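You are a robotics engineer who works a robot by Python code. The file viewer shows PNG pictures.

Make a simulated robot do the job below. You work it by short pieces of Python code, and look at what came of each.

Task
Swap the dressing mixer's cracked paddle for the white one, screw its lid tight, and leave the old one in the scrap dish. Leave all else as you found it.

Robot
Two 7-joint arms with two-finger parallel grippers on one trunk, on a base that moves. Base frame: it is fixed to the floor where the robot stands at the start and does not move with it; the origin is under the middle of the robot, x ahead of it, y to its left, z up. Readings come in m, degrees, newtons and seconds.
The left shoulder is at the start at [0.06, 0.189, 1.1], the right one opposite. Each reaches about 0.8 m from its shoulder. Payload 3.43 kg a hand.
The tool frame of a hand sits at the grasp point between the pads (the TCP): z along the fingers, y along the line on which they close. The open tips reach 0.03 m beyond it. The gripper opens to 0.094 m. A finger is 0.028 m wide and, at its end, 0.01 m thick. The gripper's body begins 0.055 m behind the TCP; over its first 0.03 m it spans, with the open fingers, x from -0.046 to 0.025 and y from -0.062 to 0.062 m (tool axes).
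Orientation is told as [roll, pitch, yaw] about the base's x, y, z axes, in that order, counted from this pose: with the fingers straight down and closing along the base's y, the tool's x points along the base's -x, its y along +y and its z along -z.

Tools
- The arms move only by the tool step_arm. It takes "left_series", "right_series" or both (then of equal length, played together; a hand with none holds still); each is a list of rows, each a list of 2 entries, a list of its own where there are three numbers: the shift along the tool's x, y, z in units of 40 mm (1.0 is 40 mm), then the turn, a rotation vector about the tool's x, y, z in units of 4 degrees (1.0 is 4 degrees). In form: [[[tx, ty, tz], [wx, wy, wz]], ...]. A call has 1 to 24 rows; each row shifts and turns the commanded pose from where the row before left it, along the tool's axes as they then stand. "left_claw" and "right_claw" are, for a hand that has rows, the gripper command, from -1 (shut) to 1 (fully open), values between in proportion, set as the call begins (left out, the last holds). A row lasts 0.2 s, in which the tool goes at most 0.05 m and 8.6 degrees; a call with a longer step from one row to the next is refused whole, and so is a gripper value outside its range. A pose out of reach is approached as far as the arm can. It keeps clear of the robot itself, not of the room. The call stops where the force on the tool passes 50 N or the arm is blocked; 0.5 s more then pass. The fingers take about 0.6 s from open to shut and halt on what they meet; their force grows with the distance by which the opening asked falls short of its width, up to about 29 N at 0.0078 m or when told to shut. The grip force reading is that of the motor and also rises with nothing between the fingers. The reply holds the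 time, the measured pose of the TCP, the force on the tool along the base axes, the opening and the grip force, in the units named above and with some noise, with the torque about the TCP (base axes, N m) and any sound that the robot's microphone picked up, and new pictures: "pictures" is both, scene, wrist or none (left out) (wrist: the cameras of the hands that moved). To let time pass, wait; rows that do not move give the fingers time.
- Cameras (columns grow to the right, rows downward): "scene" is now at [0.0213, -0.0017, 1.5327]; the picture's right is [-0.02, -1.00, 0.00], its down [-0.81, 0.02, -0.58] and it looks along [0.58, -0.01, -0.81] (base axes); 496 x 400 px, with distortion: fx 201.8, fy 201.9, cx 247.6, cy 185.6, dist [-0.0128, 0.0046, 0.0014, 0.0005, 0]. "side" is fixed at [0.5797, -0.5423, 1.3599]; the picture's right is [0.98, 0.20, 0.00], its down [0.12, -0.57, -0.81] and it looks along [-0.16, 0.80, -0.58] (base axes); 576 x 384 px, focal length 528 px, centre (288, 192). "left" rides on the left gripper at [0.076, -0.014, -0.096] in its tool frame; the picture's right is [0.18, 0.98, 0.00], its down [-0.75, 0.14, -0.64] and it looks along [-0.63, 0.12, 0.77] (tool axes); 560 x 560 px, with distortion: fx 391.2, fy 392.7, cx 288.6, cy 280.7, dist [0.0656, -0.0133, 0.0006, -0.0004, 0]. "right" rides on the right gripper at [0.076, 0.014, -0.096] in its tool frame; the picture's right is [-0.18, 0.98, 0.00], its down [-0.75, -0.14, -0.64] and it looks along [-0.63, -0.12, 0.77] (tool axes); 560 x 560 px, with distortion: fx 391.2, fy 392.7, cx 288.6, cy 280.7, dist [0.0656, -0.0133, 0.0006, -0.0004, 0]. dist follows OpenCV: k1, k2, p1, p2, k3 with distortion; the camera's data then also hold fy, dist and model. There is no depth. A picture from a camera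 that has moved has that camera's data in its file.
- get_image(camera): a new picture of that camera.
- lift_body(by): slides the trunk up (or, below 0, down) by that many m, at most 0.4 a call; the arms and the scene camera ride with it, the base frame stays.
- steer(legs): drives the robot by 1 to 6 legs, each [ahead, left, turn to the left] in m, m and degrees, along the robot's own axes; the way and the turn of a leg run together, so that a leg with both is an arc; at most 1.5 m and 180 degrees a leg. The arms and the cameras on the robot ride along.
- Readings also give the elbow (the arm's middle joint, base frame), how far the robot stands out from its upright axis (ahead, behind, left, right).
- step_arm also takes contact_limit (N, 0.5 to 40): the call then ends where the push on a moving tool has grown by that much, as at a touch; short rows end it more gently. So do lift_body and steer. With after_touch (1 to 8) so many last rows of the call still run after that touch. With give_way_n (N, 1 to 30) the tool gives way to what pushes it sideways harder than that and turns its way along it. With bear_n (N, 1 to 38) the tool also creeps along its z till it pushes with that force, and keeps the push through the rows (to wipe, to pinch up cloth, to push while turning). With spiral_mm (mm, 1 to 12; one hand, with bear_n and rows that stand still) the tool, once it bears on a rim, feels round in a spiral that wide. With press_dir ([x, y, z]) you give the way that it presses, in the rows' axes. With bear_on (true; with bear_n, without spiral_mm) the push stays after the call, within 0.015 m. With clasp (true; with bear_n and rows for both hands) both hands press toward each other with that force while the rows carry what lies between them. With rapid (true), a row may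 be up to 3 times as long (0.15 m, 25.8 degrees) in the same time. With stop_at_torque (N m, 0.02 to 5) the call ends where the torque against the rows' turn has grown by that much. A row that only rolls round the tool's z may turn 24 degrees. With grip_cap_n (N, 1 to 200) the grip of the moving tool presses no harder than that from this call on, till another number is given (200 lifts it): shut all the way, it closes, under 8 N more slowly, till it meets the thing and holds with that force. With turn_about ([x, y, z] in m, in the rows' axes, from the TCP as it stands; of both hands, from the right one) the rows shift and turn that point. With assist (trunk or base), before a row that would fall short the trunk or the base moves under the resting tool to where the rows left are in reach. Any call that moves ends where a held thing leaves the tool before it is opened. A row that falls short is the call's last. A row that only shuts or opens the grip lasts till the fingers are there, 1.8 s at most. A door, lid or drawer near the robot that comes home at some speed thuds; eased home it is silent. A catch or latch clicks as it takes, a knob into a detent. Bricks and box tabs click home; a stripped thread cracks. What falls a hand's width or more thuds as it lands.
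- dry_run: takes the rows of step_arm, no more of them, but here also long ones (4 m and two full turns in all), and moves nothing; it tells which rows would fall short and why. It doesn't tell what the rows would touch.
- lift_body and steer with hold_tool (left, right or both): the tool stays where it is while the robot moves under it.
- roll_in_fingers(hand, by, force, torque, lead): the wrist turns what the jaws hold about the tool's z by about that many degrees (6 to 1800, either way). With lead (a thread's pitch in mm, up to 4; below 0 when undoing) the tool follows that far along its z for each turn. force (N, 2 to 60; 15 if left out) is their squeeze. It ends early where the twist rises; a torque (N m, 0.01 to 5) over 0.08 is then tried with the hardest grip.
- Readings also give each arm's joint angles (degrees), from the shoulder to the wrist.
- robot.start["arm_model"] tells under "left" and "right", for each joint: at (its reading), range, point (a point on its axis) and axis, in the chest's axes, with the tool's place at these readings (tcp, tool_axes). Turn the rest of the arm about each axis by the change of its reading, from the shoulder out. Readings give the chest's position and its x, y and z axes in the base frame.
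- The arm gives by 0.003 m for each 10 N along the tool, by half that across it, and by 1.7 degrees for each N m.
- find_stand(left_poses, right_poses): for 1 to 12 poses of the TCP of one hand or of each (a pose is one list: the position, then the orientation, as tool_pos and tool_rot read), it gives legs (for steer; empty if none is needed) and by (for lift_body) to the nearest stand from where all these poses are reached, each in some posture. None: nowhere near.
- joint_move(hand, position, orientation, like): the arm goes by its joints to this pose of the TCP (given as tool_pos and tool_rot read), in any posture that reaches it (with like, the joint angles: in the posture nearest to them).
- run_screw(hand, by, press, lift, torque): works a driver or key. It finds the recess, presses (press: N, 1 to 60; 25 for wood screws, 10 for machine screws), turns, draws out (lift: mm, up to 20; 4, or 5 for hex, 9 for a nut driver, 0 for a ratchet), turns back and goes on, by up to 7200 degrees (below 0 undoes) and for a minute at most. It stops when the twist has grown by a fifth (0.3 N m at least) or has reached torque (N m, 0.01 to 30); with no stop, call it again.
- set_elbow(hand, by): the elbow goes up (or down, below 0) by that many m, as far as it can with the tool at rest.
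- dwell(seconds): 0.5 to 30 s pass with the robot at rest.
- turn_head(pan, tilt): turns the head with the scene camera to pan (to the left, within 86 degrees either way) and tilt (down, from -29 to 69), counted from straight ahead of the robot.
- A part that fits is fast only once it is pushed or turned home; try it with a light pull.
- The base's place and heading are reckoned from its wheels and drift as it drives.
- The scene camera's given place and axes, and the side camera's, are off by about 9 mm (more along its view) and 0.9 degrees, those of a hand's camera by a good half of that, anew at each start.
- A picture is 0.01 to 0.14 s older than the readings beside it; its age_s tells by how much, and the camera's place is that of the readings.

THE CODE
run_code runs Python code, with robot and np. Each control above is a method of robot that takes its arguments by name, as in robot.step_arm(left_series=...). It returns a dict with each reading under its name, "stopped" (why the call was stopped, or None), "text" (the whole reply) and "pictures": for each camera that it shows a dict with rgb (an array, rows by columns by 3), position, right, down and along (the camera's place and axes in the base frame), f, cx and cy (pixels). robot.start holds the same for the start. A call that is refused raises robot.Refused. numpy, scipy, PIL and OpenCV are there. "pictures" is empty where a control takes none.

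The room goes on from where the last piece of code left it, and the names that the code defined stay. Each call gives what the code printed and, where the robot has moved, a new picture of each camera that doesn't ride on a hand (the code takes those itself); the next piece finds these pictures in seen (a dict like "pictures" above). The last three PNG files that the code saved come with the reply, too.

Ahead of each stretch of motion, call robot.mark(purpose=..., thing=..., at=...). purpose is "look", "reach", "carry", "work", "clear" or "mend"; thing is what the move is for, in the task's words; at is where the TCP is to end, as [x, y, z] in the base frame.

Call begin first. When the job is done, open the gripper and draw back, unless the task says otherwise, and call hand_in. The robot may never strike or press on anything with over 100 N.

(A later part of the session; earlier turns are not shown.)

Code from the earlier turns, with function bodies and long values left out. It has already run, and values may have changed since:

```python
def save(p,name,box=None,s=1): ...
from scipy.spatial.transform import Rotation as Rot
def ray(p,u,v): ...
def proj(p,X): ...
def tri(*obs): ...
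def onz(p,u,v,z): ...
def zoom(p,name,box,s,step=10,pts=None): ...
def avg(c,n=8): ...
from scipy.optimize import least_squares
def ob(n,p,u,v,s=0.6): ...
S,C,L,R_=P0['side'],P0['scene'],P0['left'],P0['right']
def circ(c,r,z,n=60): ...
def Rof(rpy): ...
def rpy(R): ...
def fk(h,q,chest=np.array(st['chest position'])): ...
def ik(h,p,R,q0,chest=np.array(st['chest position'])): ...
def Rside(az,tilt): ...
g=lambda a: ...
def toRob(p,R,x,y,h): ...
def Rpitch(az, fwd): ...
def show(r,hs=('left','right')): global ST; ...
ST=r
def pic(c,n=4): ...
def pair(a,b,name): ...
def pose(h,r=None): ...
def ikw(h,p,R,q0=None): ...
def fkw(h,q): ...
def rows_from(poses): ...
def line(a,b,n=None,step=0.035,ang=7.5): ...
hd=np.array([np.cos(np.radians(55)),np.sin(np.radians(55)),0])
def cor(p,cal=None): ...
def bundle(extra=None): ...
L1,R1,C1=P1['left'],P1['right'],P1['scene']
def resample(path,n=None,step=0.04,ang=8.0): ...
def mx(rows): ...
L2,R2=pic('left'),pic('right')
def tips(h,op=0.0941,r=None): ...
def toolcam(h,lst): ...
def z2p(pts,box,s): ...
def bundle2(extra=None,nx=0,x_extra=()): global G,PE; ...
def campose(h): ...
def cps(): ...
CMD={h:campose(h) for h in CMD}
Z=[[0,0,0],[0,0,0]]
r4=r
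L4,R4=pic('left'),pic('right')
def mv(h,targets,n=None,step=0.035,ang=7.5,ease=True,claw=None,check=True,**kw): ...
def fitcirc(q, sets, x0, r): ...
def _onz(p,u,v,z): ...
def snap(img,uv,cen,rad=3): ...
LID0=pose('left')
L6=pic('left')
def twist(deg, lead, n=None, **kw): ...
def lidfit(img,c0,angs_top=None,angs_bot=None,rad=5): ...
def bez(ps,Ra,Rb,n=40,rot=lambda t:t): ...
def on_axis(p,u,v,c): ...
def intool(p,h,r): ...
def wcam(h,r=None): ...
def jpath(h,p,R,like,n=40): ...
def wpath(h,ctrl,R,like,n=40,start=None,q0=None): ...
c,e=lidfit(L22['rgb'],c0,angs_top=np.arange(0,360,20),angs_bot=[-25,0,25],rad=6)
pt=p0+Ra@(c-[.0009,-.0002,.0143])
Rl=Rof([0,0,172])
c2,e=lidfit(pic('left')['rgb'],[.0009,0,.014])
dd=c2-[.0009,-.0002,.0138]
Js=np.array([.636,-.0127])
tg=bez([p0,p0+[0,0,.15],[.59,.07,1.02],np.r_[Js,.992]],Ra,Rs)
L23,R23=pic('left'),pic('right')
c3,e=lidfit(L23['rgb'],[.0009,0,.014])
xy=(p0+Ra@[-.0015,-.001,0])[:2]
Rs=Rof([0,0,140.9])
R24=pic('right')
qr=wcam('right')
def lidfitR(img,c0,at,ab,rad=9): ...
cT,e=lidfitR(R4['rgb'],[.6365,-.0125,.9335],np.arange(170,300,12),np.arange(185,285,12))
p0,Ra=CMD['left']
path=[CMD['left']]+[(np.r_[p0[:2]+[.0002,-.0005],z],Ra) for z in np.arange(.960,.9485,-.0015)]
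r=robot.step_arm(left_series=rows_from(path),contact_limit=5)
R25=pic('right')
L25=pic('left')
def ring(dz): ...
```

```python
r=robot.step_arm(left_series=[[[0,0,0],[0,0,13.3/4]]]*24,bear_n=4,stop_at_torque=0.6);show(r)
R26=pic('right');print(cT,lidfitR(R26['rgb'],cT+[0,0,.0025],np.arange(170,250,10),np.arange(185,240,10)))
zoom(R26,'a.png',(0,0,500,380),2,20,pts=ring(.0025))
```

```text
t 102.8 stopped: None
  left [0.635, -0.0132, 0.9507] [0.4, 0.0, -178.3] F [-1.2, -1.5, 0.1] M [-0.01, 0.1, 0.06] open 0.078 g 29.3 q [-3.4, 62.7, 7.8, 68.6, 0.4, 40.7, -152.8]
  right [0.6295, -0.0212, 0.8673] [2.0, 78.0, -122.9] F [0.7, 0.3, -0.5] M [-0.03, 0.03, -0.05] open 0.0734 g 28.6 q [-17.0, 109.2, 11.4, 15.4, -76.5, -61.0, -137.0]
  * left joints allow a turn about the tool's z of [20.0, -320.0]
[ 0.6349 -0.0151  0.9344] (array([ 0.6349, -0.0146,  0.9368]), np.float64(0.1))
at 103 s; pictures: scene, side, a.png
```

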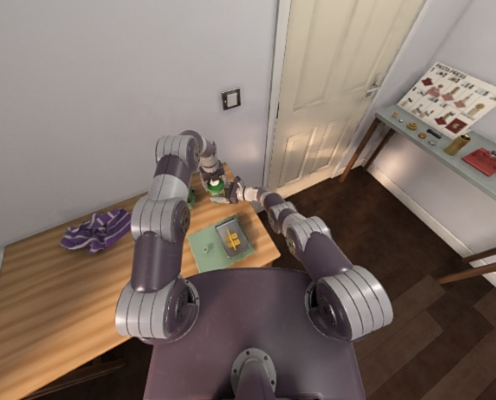

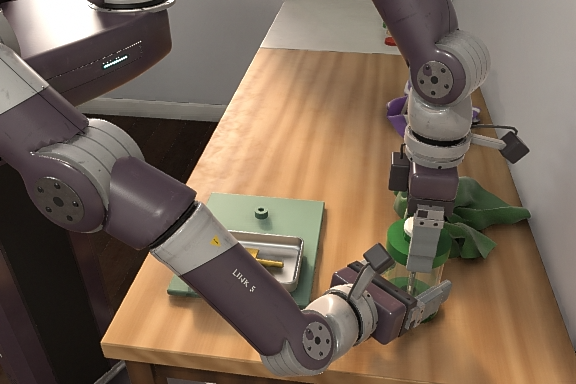

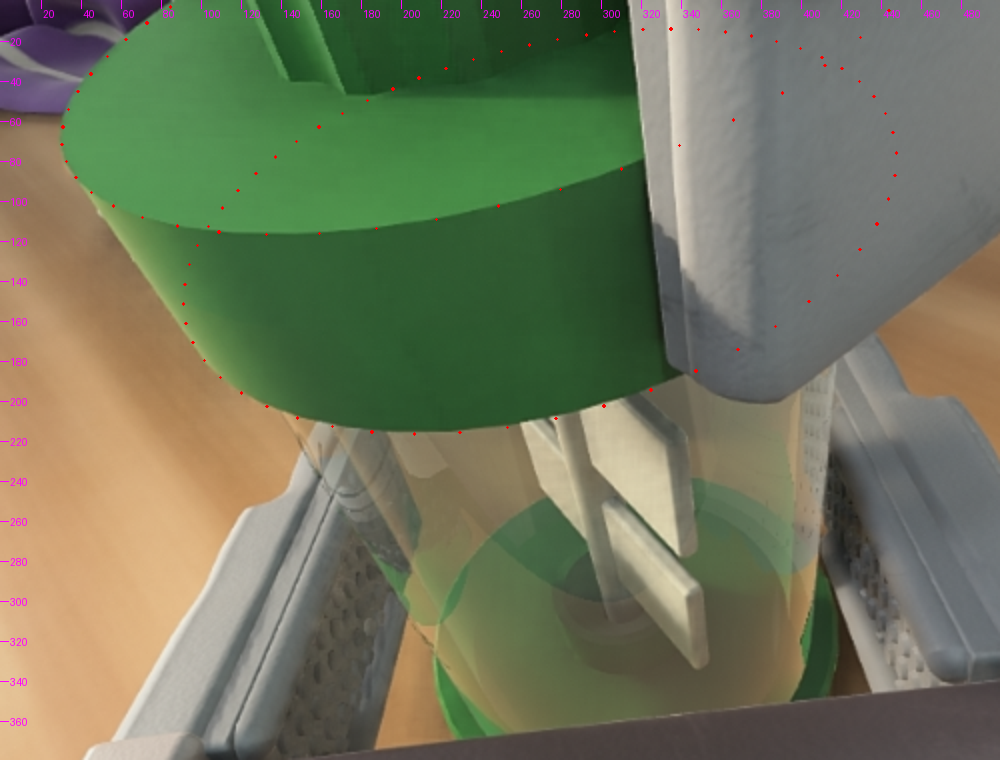

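```python
r=robot.step_arm(left_series=[Z,Z]+[[[0,0,0],[0,0,-23/4]]]*12,left_claw=0.92);show(r,['left'])
c,e=lidfit(pic('left')['rgb'],[.0009,0,.0135]);print(c,e)
dd=c-[.0009,-.0002,.0136];assert np.abs(dd).max()<.003
r=robot.step_arm(left_series=[[(dd/.04).tolist(),[0,0,0]],Z,Z],left_claw=-1);show(r,['left'])
L27=pic('left')
rows=[[[0,0,0],[0,0,14/4]]]*13+[[[0,0,0],[0,0,9/4]]]*2+[[[0,0,0],[0,0,5/4]]]*9
r=robot.step_arm(left_series=rows,bear_n=3,stop_at_torque=0.8);show(r)
R28,L28=pic('right'),pic('left')
zoom(R28,'a.png',(0,0,500,380),2,20,pts=ring(0))
pair(zoom(L27,None,(100,0,480,380),1.6,40),zoom(L28,None,(100,0,480,380),1.6,40),'b.png')
```

```text
t 106.3 stopped: None
  left [0.6361, -0.0129, 0.9504] [-0.1, 0.2, 97.9] F [-0.7, -0.3, 0.0] M [0.0, -0.03, 0.0] open 0.0898 g 0.1 q [-3.5, 61.3, 11.2, 66.3, 0.1, 41.0, 123.7]
  * left joints allow a turn about the tool's z of [290.0, -50.0]
[0.0012 0.0001 0.0123] 0.19
t 108.0 stopped: None
  left [0.6355, -0.0127, 0.9522] [0.0, 0.3, 97.8] F [0.8, 0.7, -3.0] M [0.01, -0.11, 0.04] open 0.0779 g 29.2 q [-3.4, 61.1, 11.2, 66.3, 0.4, 41.0, 123.3]
  * left_mean force [0.28, 0.0, -0.5]
  * right_mean force [-0.38, 0.09, 0.54]
  * left joints allow a turn about the tool's z of [290.0, -50.0]
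t 113.4 stopped: stopped in row 21 (left hand): the torque grew by the amount asked; the commanded pose is now the measured one
  left [0.6364, -0.0137, 0.948] [0.2, 0.0, -128.3] F [1.1, -1.9, 0.5] M [-0.01, -0.06, -0.13] open 0.0779 g 29.1 q [-3.5, 61.1, 13.1, 63.9, -0.2, 41.6, -102.2]
  right [0.6295, -0.0245, 0.8682] [2.8, 78.2, -122.7] F [-1.3, -2.3, 1.2] M [-0.02, -0.01, 0.14] open 0.0725 g 25.1 q [-16.8, 108.7, 12.5, 15.2, -75.7, -60.9, -137.8]
  * left joints allow a turn about the tool's z of [70.0, -270.0]
  * stopped in row 21 (left hand) the torque grew by the amount asked; the commanded pose is now the measured one
at 113 s; pictures: scene, side, a.png, b.png
```

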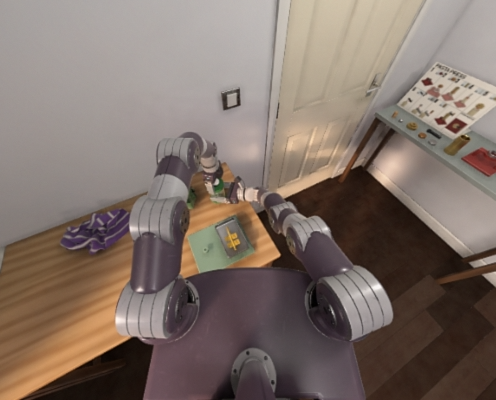

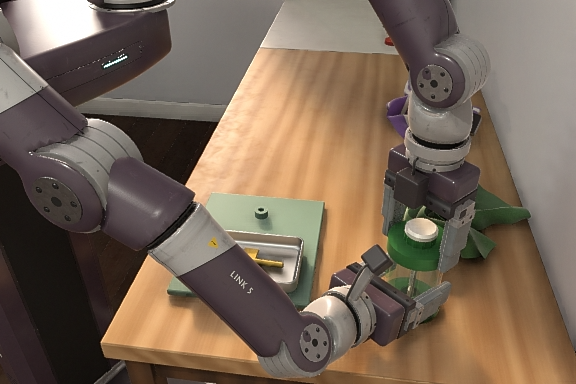

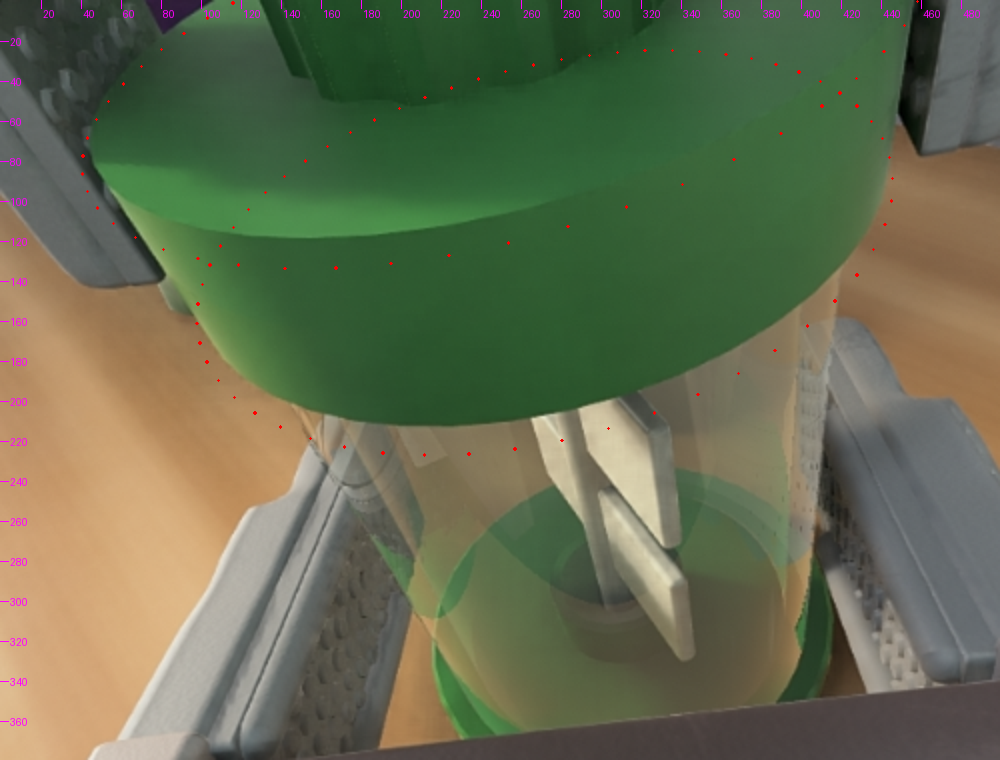

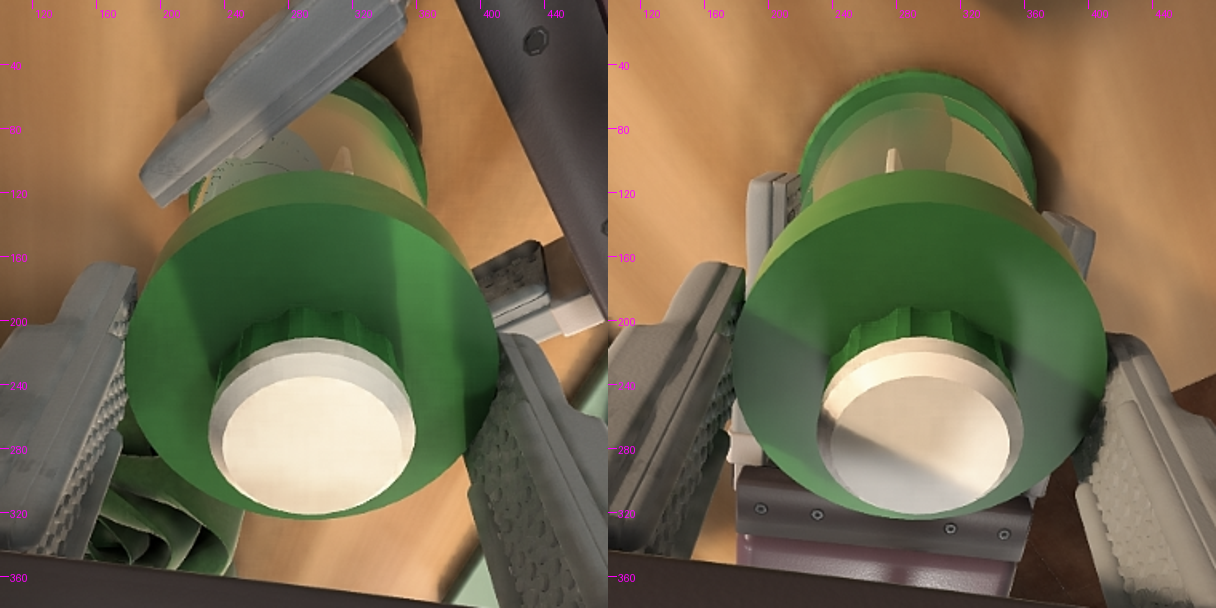

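```python
qr=wcam('right',r4);c0_,e0=lidfitR(R4['rgb'],[.635,-.014,.9344],np.arange(170,300,12),np.arange(185,285,12));print('found',c0_,e0)
qr=wcam('right');c1_,e1=lidfitR(R28['rgb'],[.6365,-.016,.9344],np.arange(170,262,12),np.arange(185,285,12));print('now',c1_,e1)
print('left: found',LID0[0][2]-lidfit(L6['rgb'],[0,0,.014])[0][2],'now',pose('left')[0][2]-lidfit(L28['rgb'],[0,0,.014])[0][2])
print(ST['text'])
zoom(R28,'a.png',(0,0,500,380),2,20,pts=proj(qr,np.vstack([circ(c1_,.0391,c1_[2]),circ(c1_,.0391,c1_[2]-.018),circ(c1_,.0403,c1_[2]-.107)])))
```

```text
found [ 0.6349 -0.0152  0.9337] 0.42
now [ 0.6363 -0.0162  0.9344] 0.27
left: found 0.9346 now 0.9350999999999999
t: 113.4
left_tool_pos: [0.6364, -0.0137, 0.948]
left_tool_rot: [0.2, 0.0, -128.3]
left_ft_force: [1.1, -1.9, 0.5]
left_moment: [-0.01, -0.06, -0.13]
left_opening: 0.0779
left_grasp_force: 29.1
left_joint angles: [-3.5, 61.1, 13.1, 63.9, -0.2, 41.6, -102.2]
left_elbow: [0.45, 0.0766, 1.3323]
right_tool_pos: [0.6295, -0.0245, 0.8682]
right_tool_rot: [2.8, 78.2, -122.7]
right_ft_force: [-1.3, -2.3, 1.2]
right_moment: [-0.02, -0.01, 0.14]
right_opening: 0.0725
right_grasp_force: 25.1
right_joint angles: [-16.8, 108.7, 12.5, 15.2, -75.7, -60.9, -137.8]
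right_elbow: [0.3018, -0.1663, 1.0846]
left joints allow a turn about the tool's z of: [70.0, -270.0]
trunk travel left (down, up): [-0.818, 0.172]
robot x, y, heading: [0.0499, 0.058, -22.4]
stands out: [0.626, 0.25, 0.261, 0.27]
chest position: [0.0515, 0.0578, 1.2465]
chest axes: [[0.9242, -0.3818, -0.0026], [0.3818, 0.9242, 0.0], [0.0024, -0.001, 1.0]]
head pan, tilt: [-1.3, 54.4]
stopped in row 21 (left hand): the torque grew by the amount asked; the commanded pose is now the measured one
at 113 s; pictures: a.png
```

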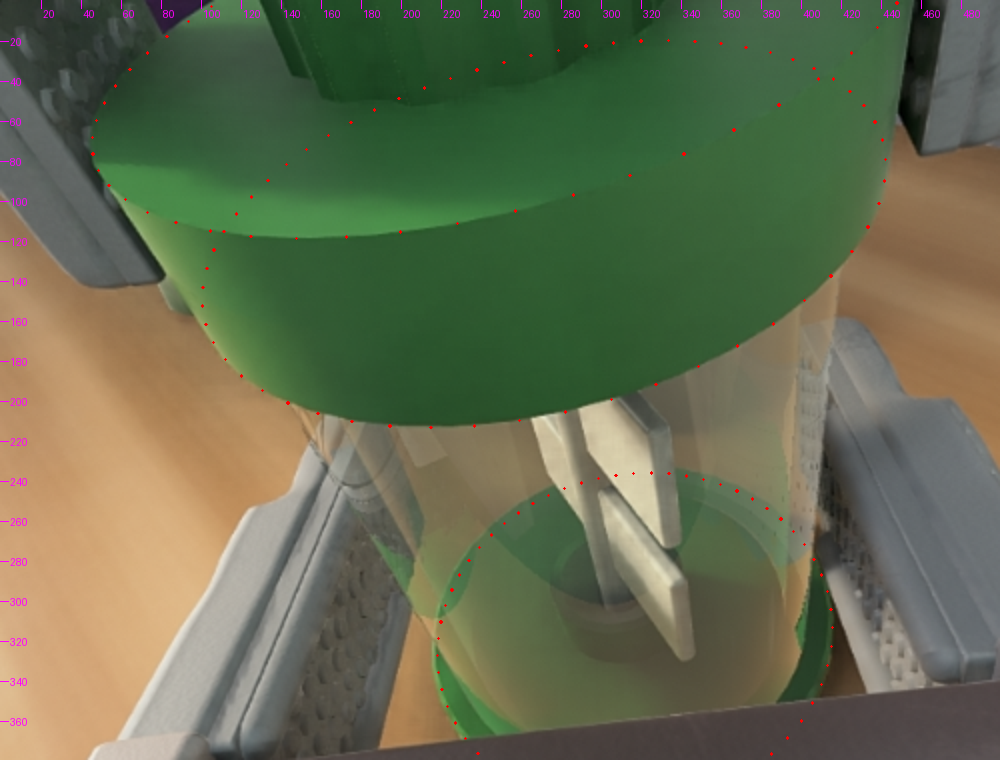

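```python
ims=[]
for nm,img,q,c in (('found',R4['rgb'],wcam('right',r4),c0_),('now',R28['rgb'],wcam('right'),c1_)):
    a=np.radians([5,12,19,26,33,78,85,92,99,106])
    P_=np.stack([c[0]+.0403*np.cos(a),c[1]+.0403*np.sin(a),np.full(len(a),c[2]-.107)],1)
    uv=snap(img,proj(q,P_),proj(q,c-[0,0,.107])[0],4)
    zs=[least_squares(lambda z:np.linalg.norm(_onz(q,u,v,z[0])[:2]-c[:2])*1e3-40.3,[.827]).x[0] for u,v in uv]
    print(nm,((c[2]-np.array(zs))*1000).round(1),np.median(c[2]-np.array(zs)).round(4))
    ims.append(zoom(img,None,(180,190,440,370),3,20,pts=uv))
pair(*ims,'a.png')
```

```text
found [105.2 105.1 105.1 105.  105.1 104.4 104.6 104.4 104.6 104.5] 0.1048
now [105.3 105.  105.1 105.1 104.8 104.6 104.7 104.8 104.6 104.8] 0.1048
at 113 s; pictures: a.png
```

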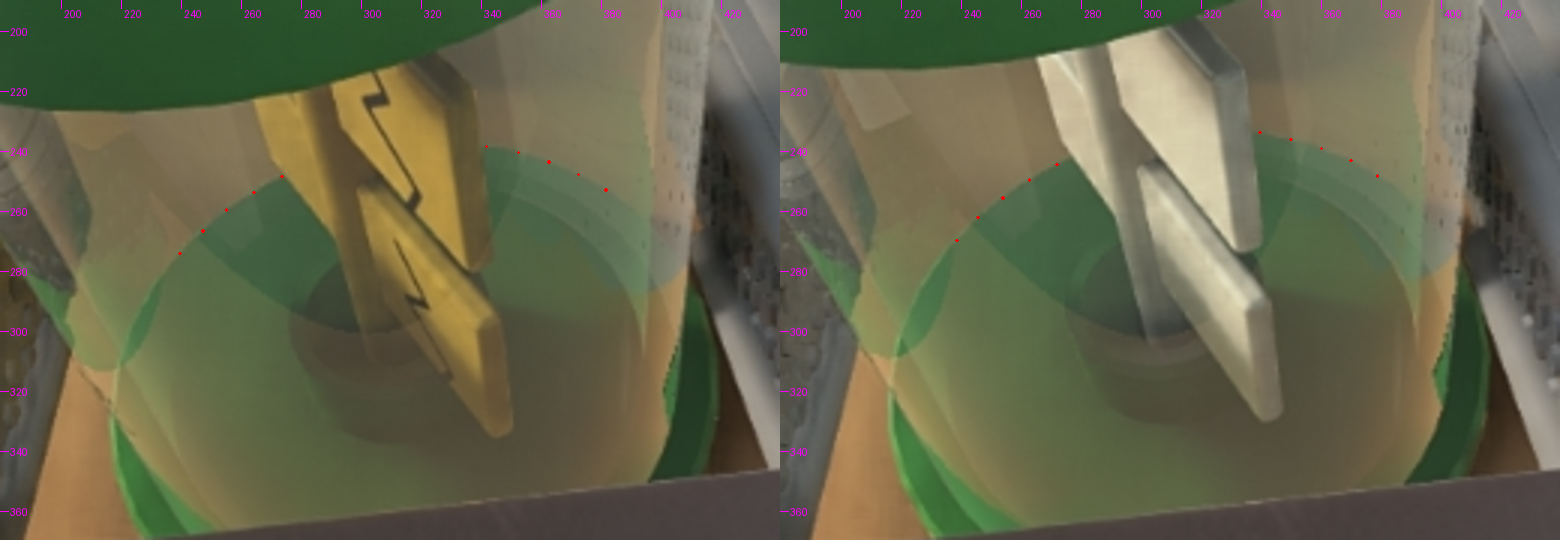

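```python
pl,Rl_=pose('left');pr_,Rr_=pose('right')
el=pl+[-.09,.10,.13];er=pr_-hd*.125+[0,0,.075]
pL=[(pl,Rl_)]*3+resample([(pl,Rl_)]+bez([pl,pl+[0,0,.09],pl+[0,0,.13],el],Rl_,Rl_),8)
pR=[(pr_,Rr_)]*3+resample([(pr_,Rr_)]+bez([pr_,pr_-hd*.08+[0,0,.008],er],Rr_,Rr_),8)
rl,rr=rows_from(pL),rows_from(pR)
d=robot.dry_run(left_series=rl,right_series=rr)['text'];print(d);assert d.startswith('every')
robot.mark(purpose='clear',thing='dressing mixer',at=el.tolist())
r=robot.step_arm(left_series=rl,right_series=rr,left_claw=1,right_claw=1);show(r)
Sf,Rf,Cf=pic('side'),pic('right'),pic('scene')
pair(zoom(S,None,(160,130,540,340),2.2,20),zoom(Sf,None,(160,130,540,340),2.2,20),'a.png')
pair(zoom(R2,None,(130,0,470,340),2.4,20),zoom(Rf,None,(130,0,470,340),2.4,20),'b.png')
pair(zoom(C1,None,(140,160,290,280),5,20),zoom(Cf,None,(140,160,290,280),5,20),'c.png')
```

```text
every row is in reach
t 116.9 stopped: None
  left [0.545, 0.0876, 1.0769] [0.1, 0.1, -127.8] F [0.2, 0.2, 0.3] M [0.02, 0.0, 0.02] open 0.0941 g 0.1 q [3.9, 23.0, 21.3, 99.6, -0.1, 35.9, -109.2]
  right [0.5564, -0.1246, 0.9429] [2.2, 78.2, -123.8] F [0.3, 0.8, -0.5] M [0.0, -0.04, -0.01] open 0.0941 g 0.0 q [-2.3, 66.1, 51.0, 34.6, -81.6, -72.2, -151.9]
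  * left joints allow a turn about the tool's z of [60.0, -280.0]
  * right joints allow a turn about the tool's z of [330.0, -30.0]
at 117 s; pictures: scene, side, a.png, b.png, c.png
```

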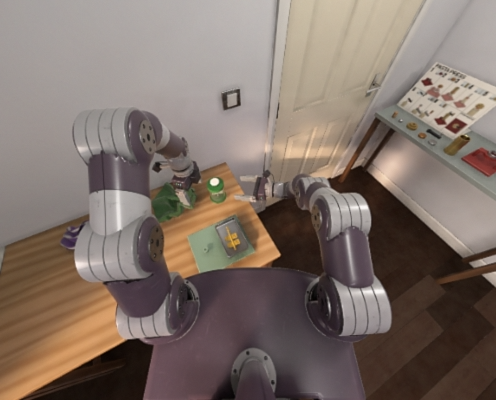

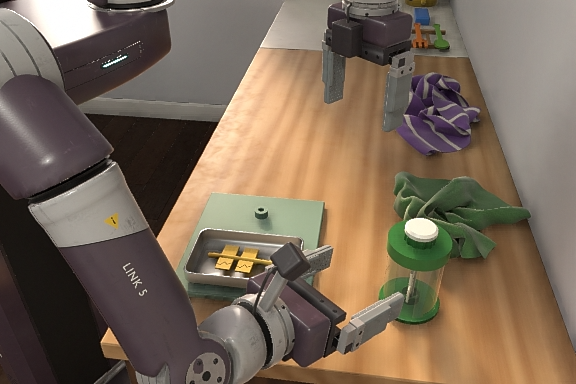

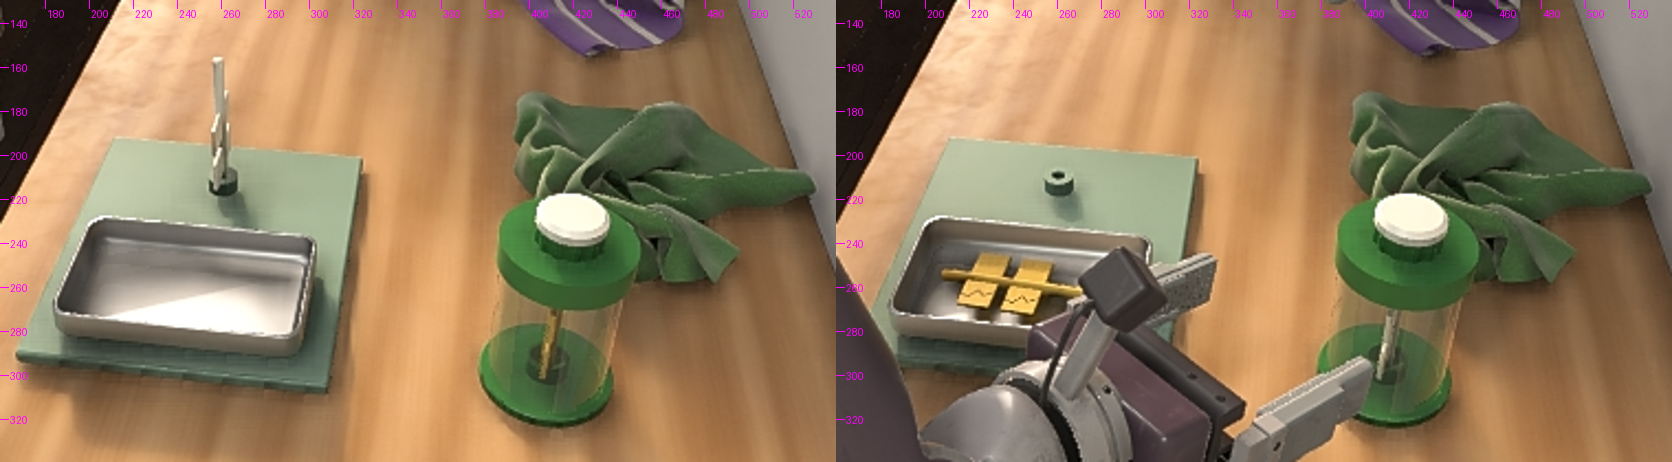

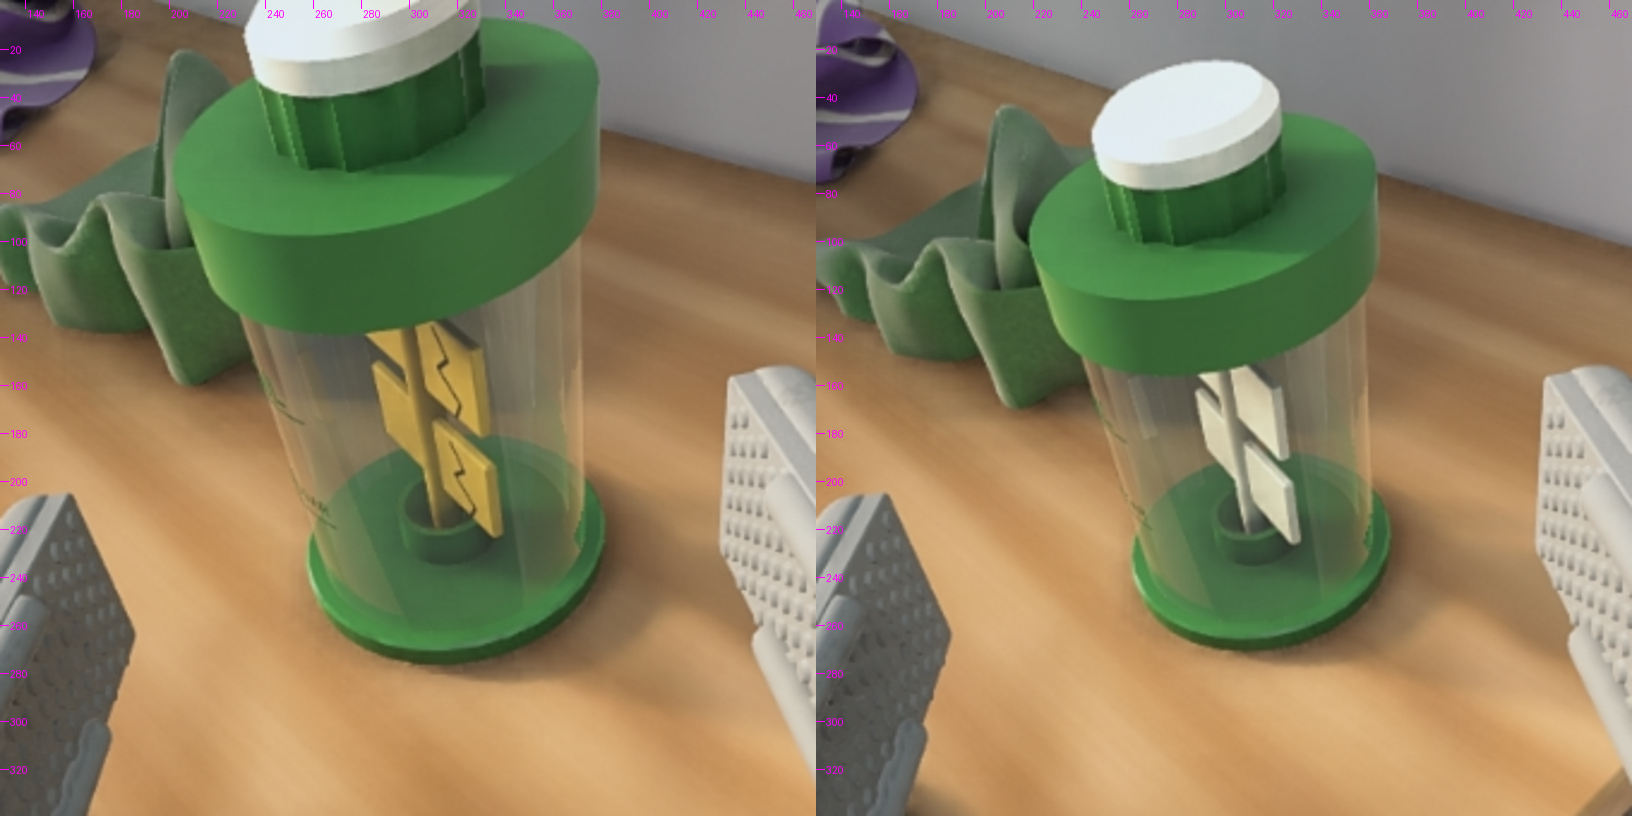

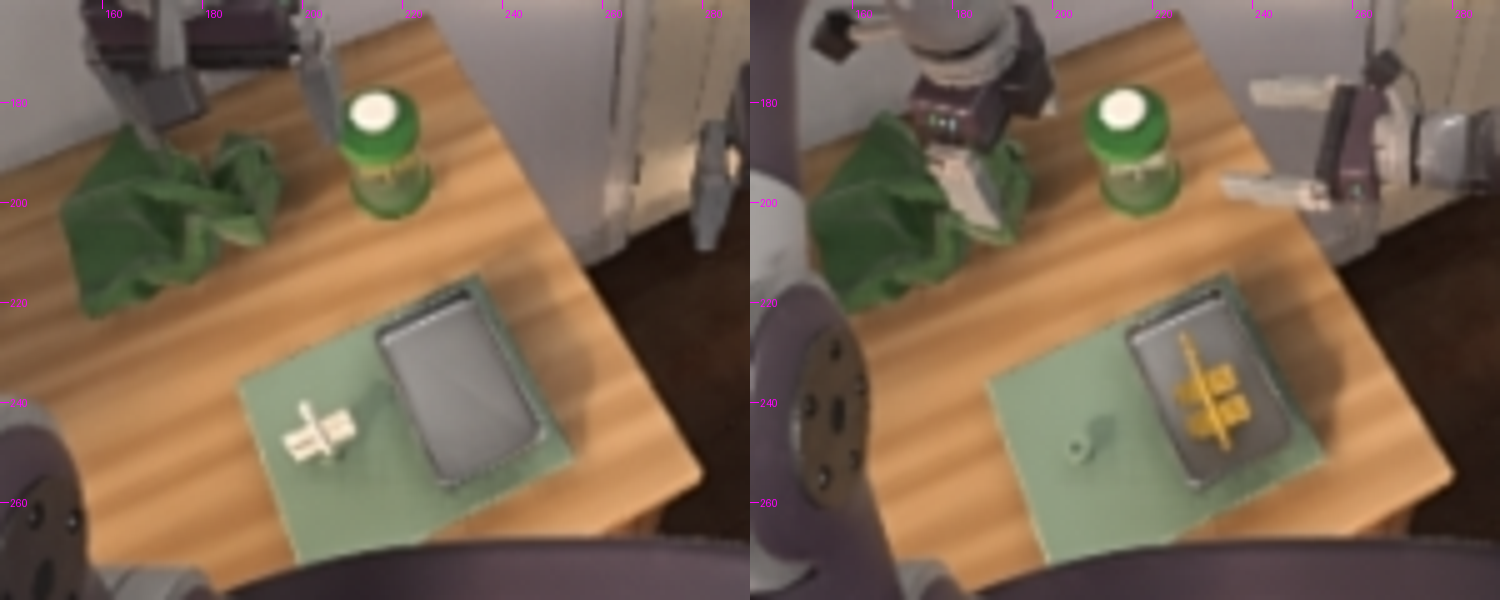

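Request:
hand_in()

```text
Handed in.
```

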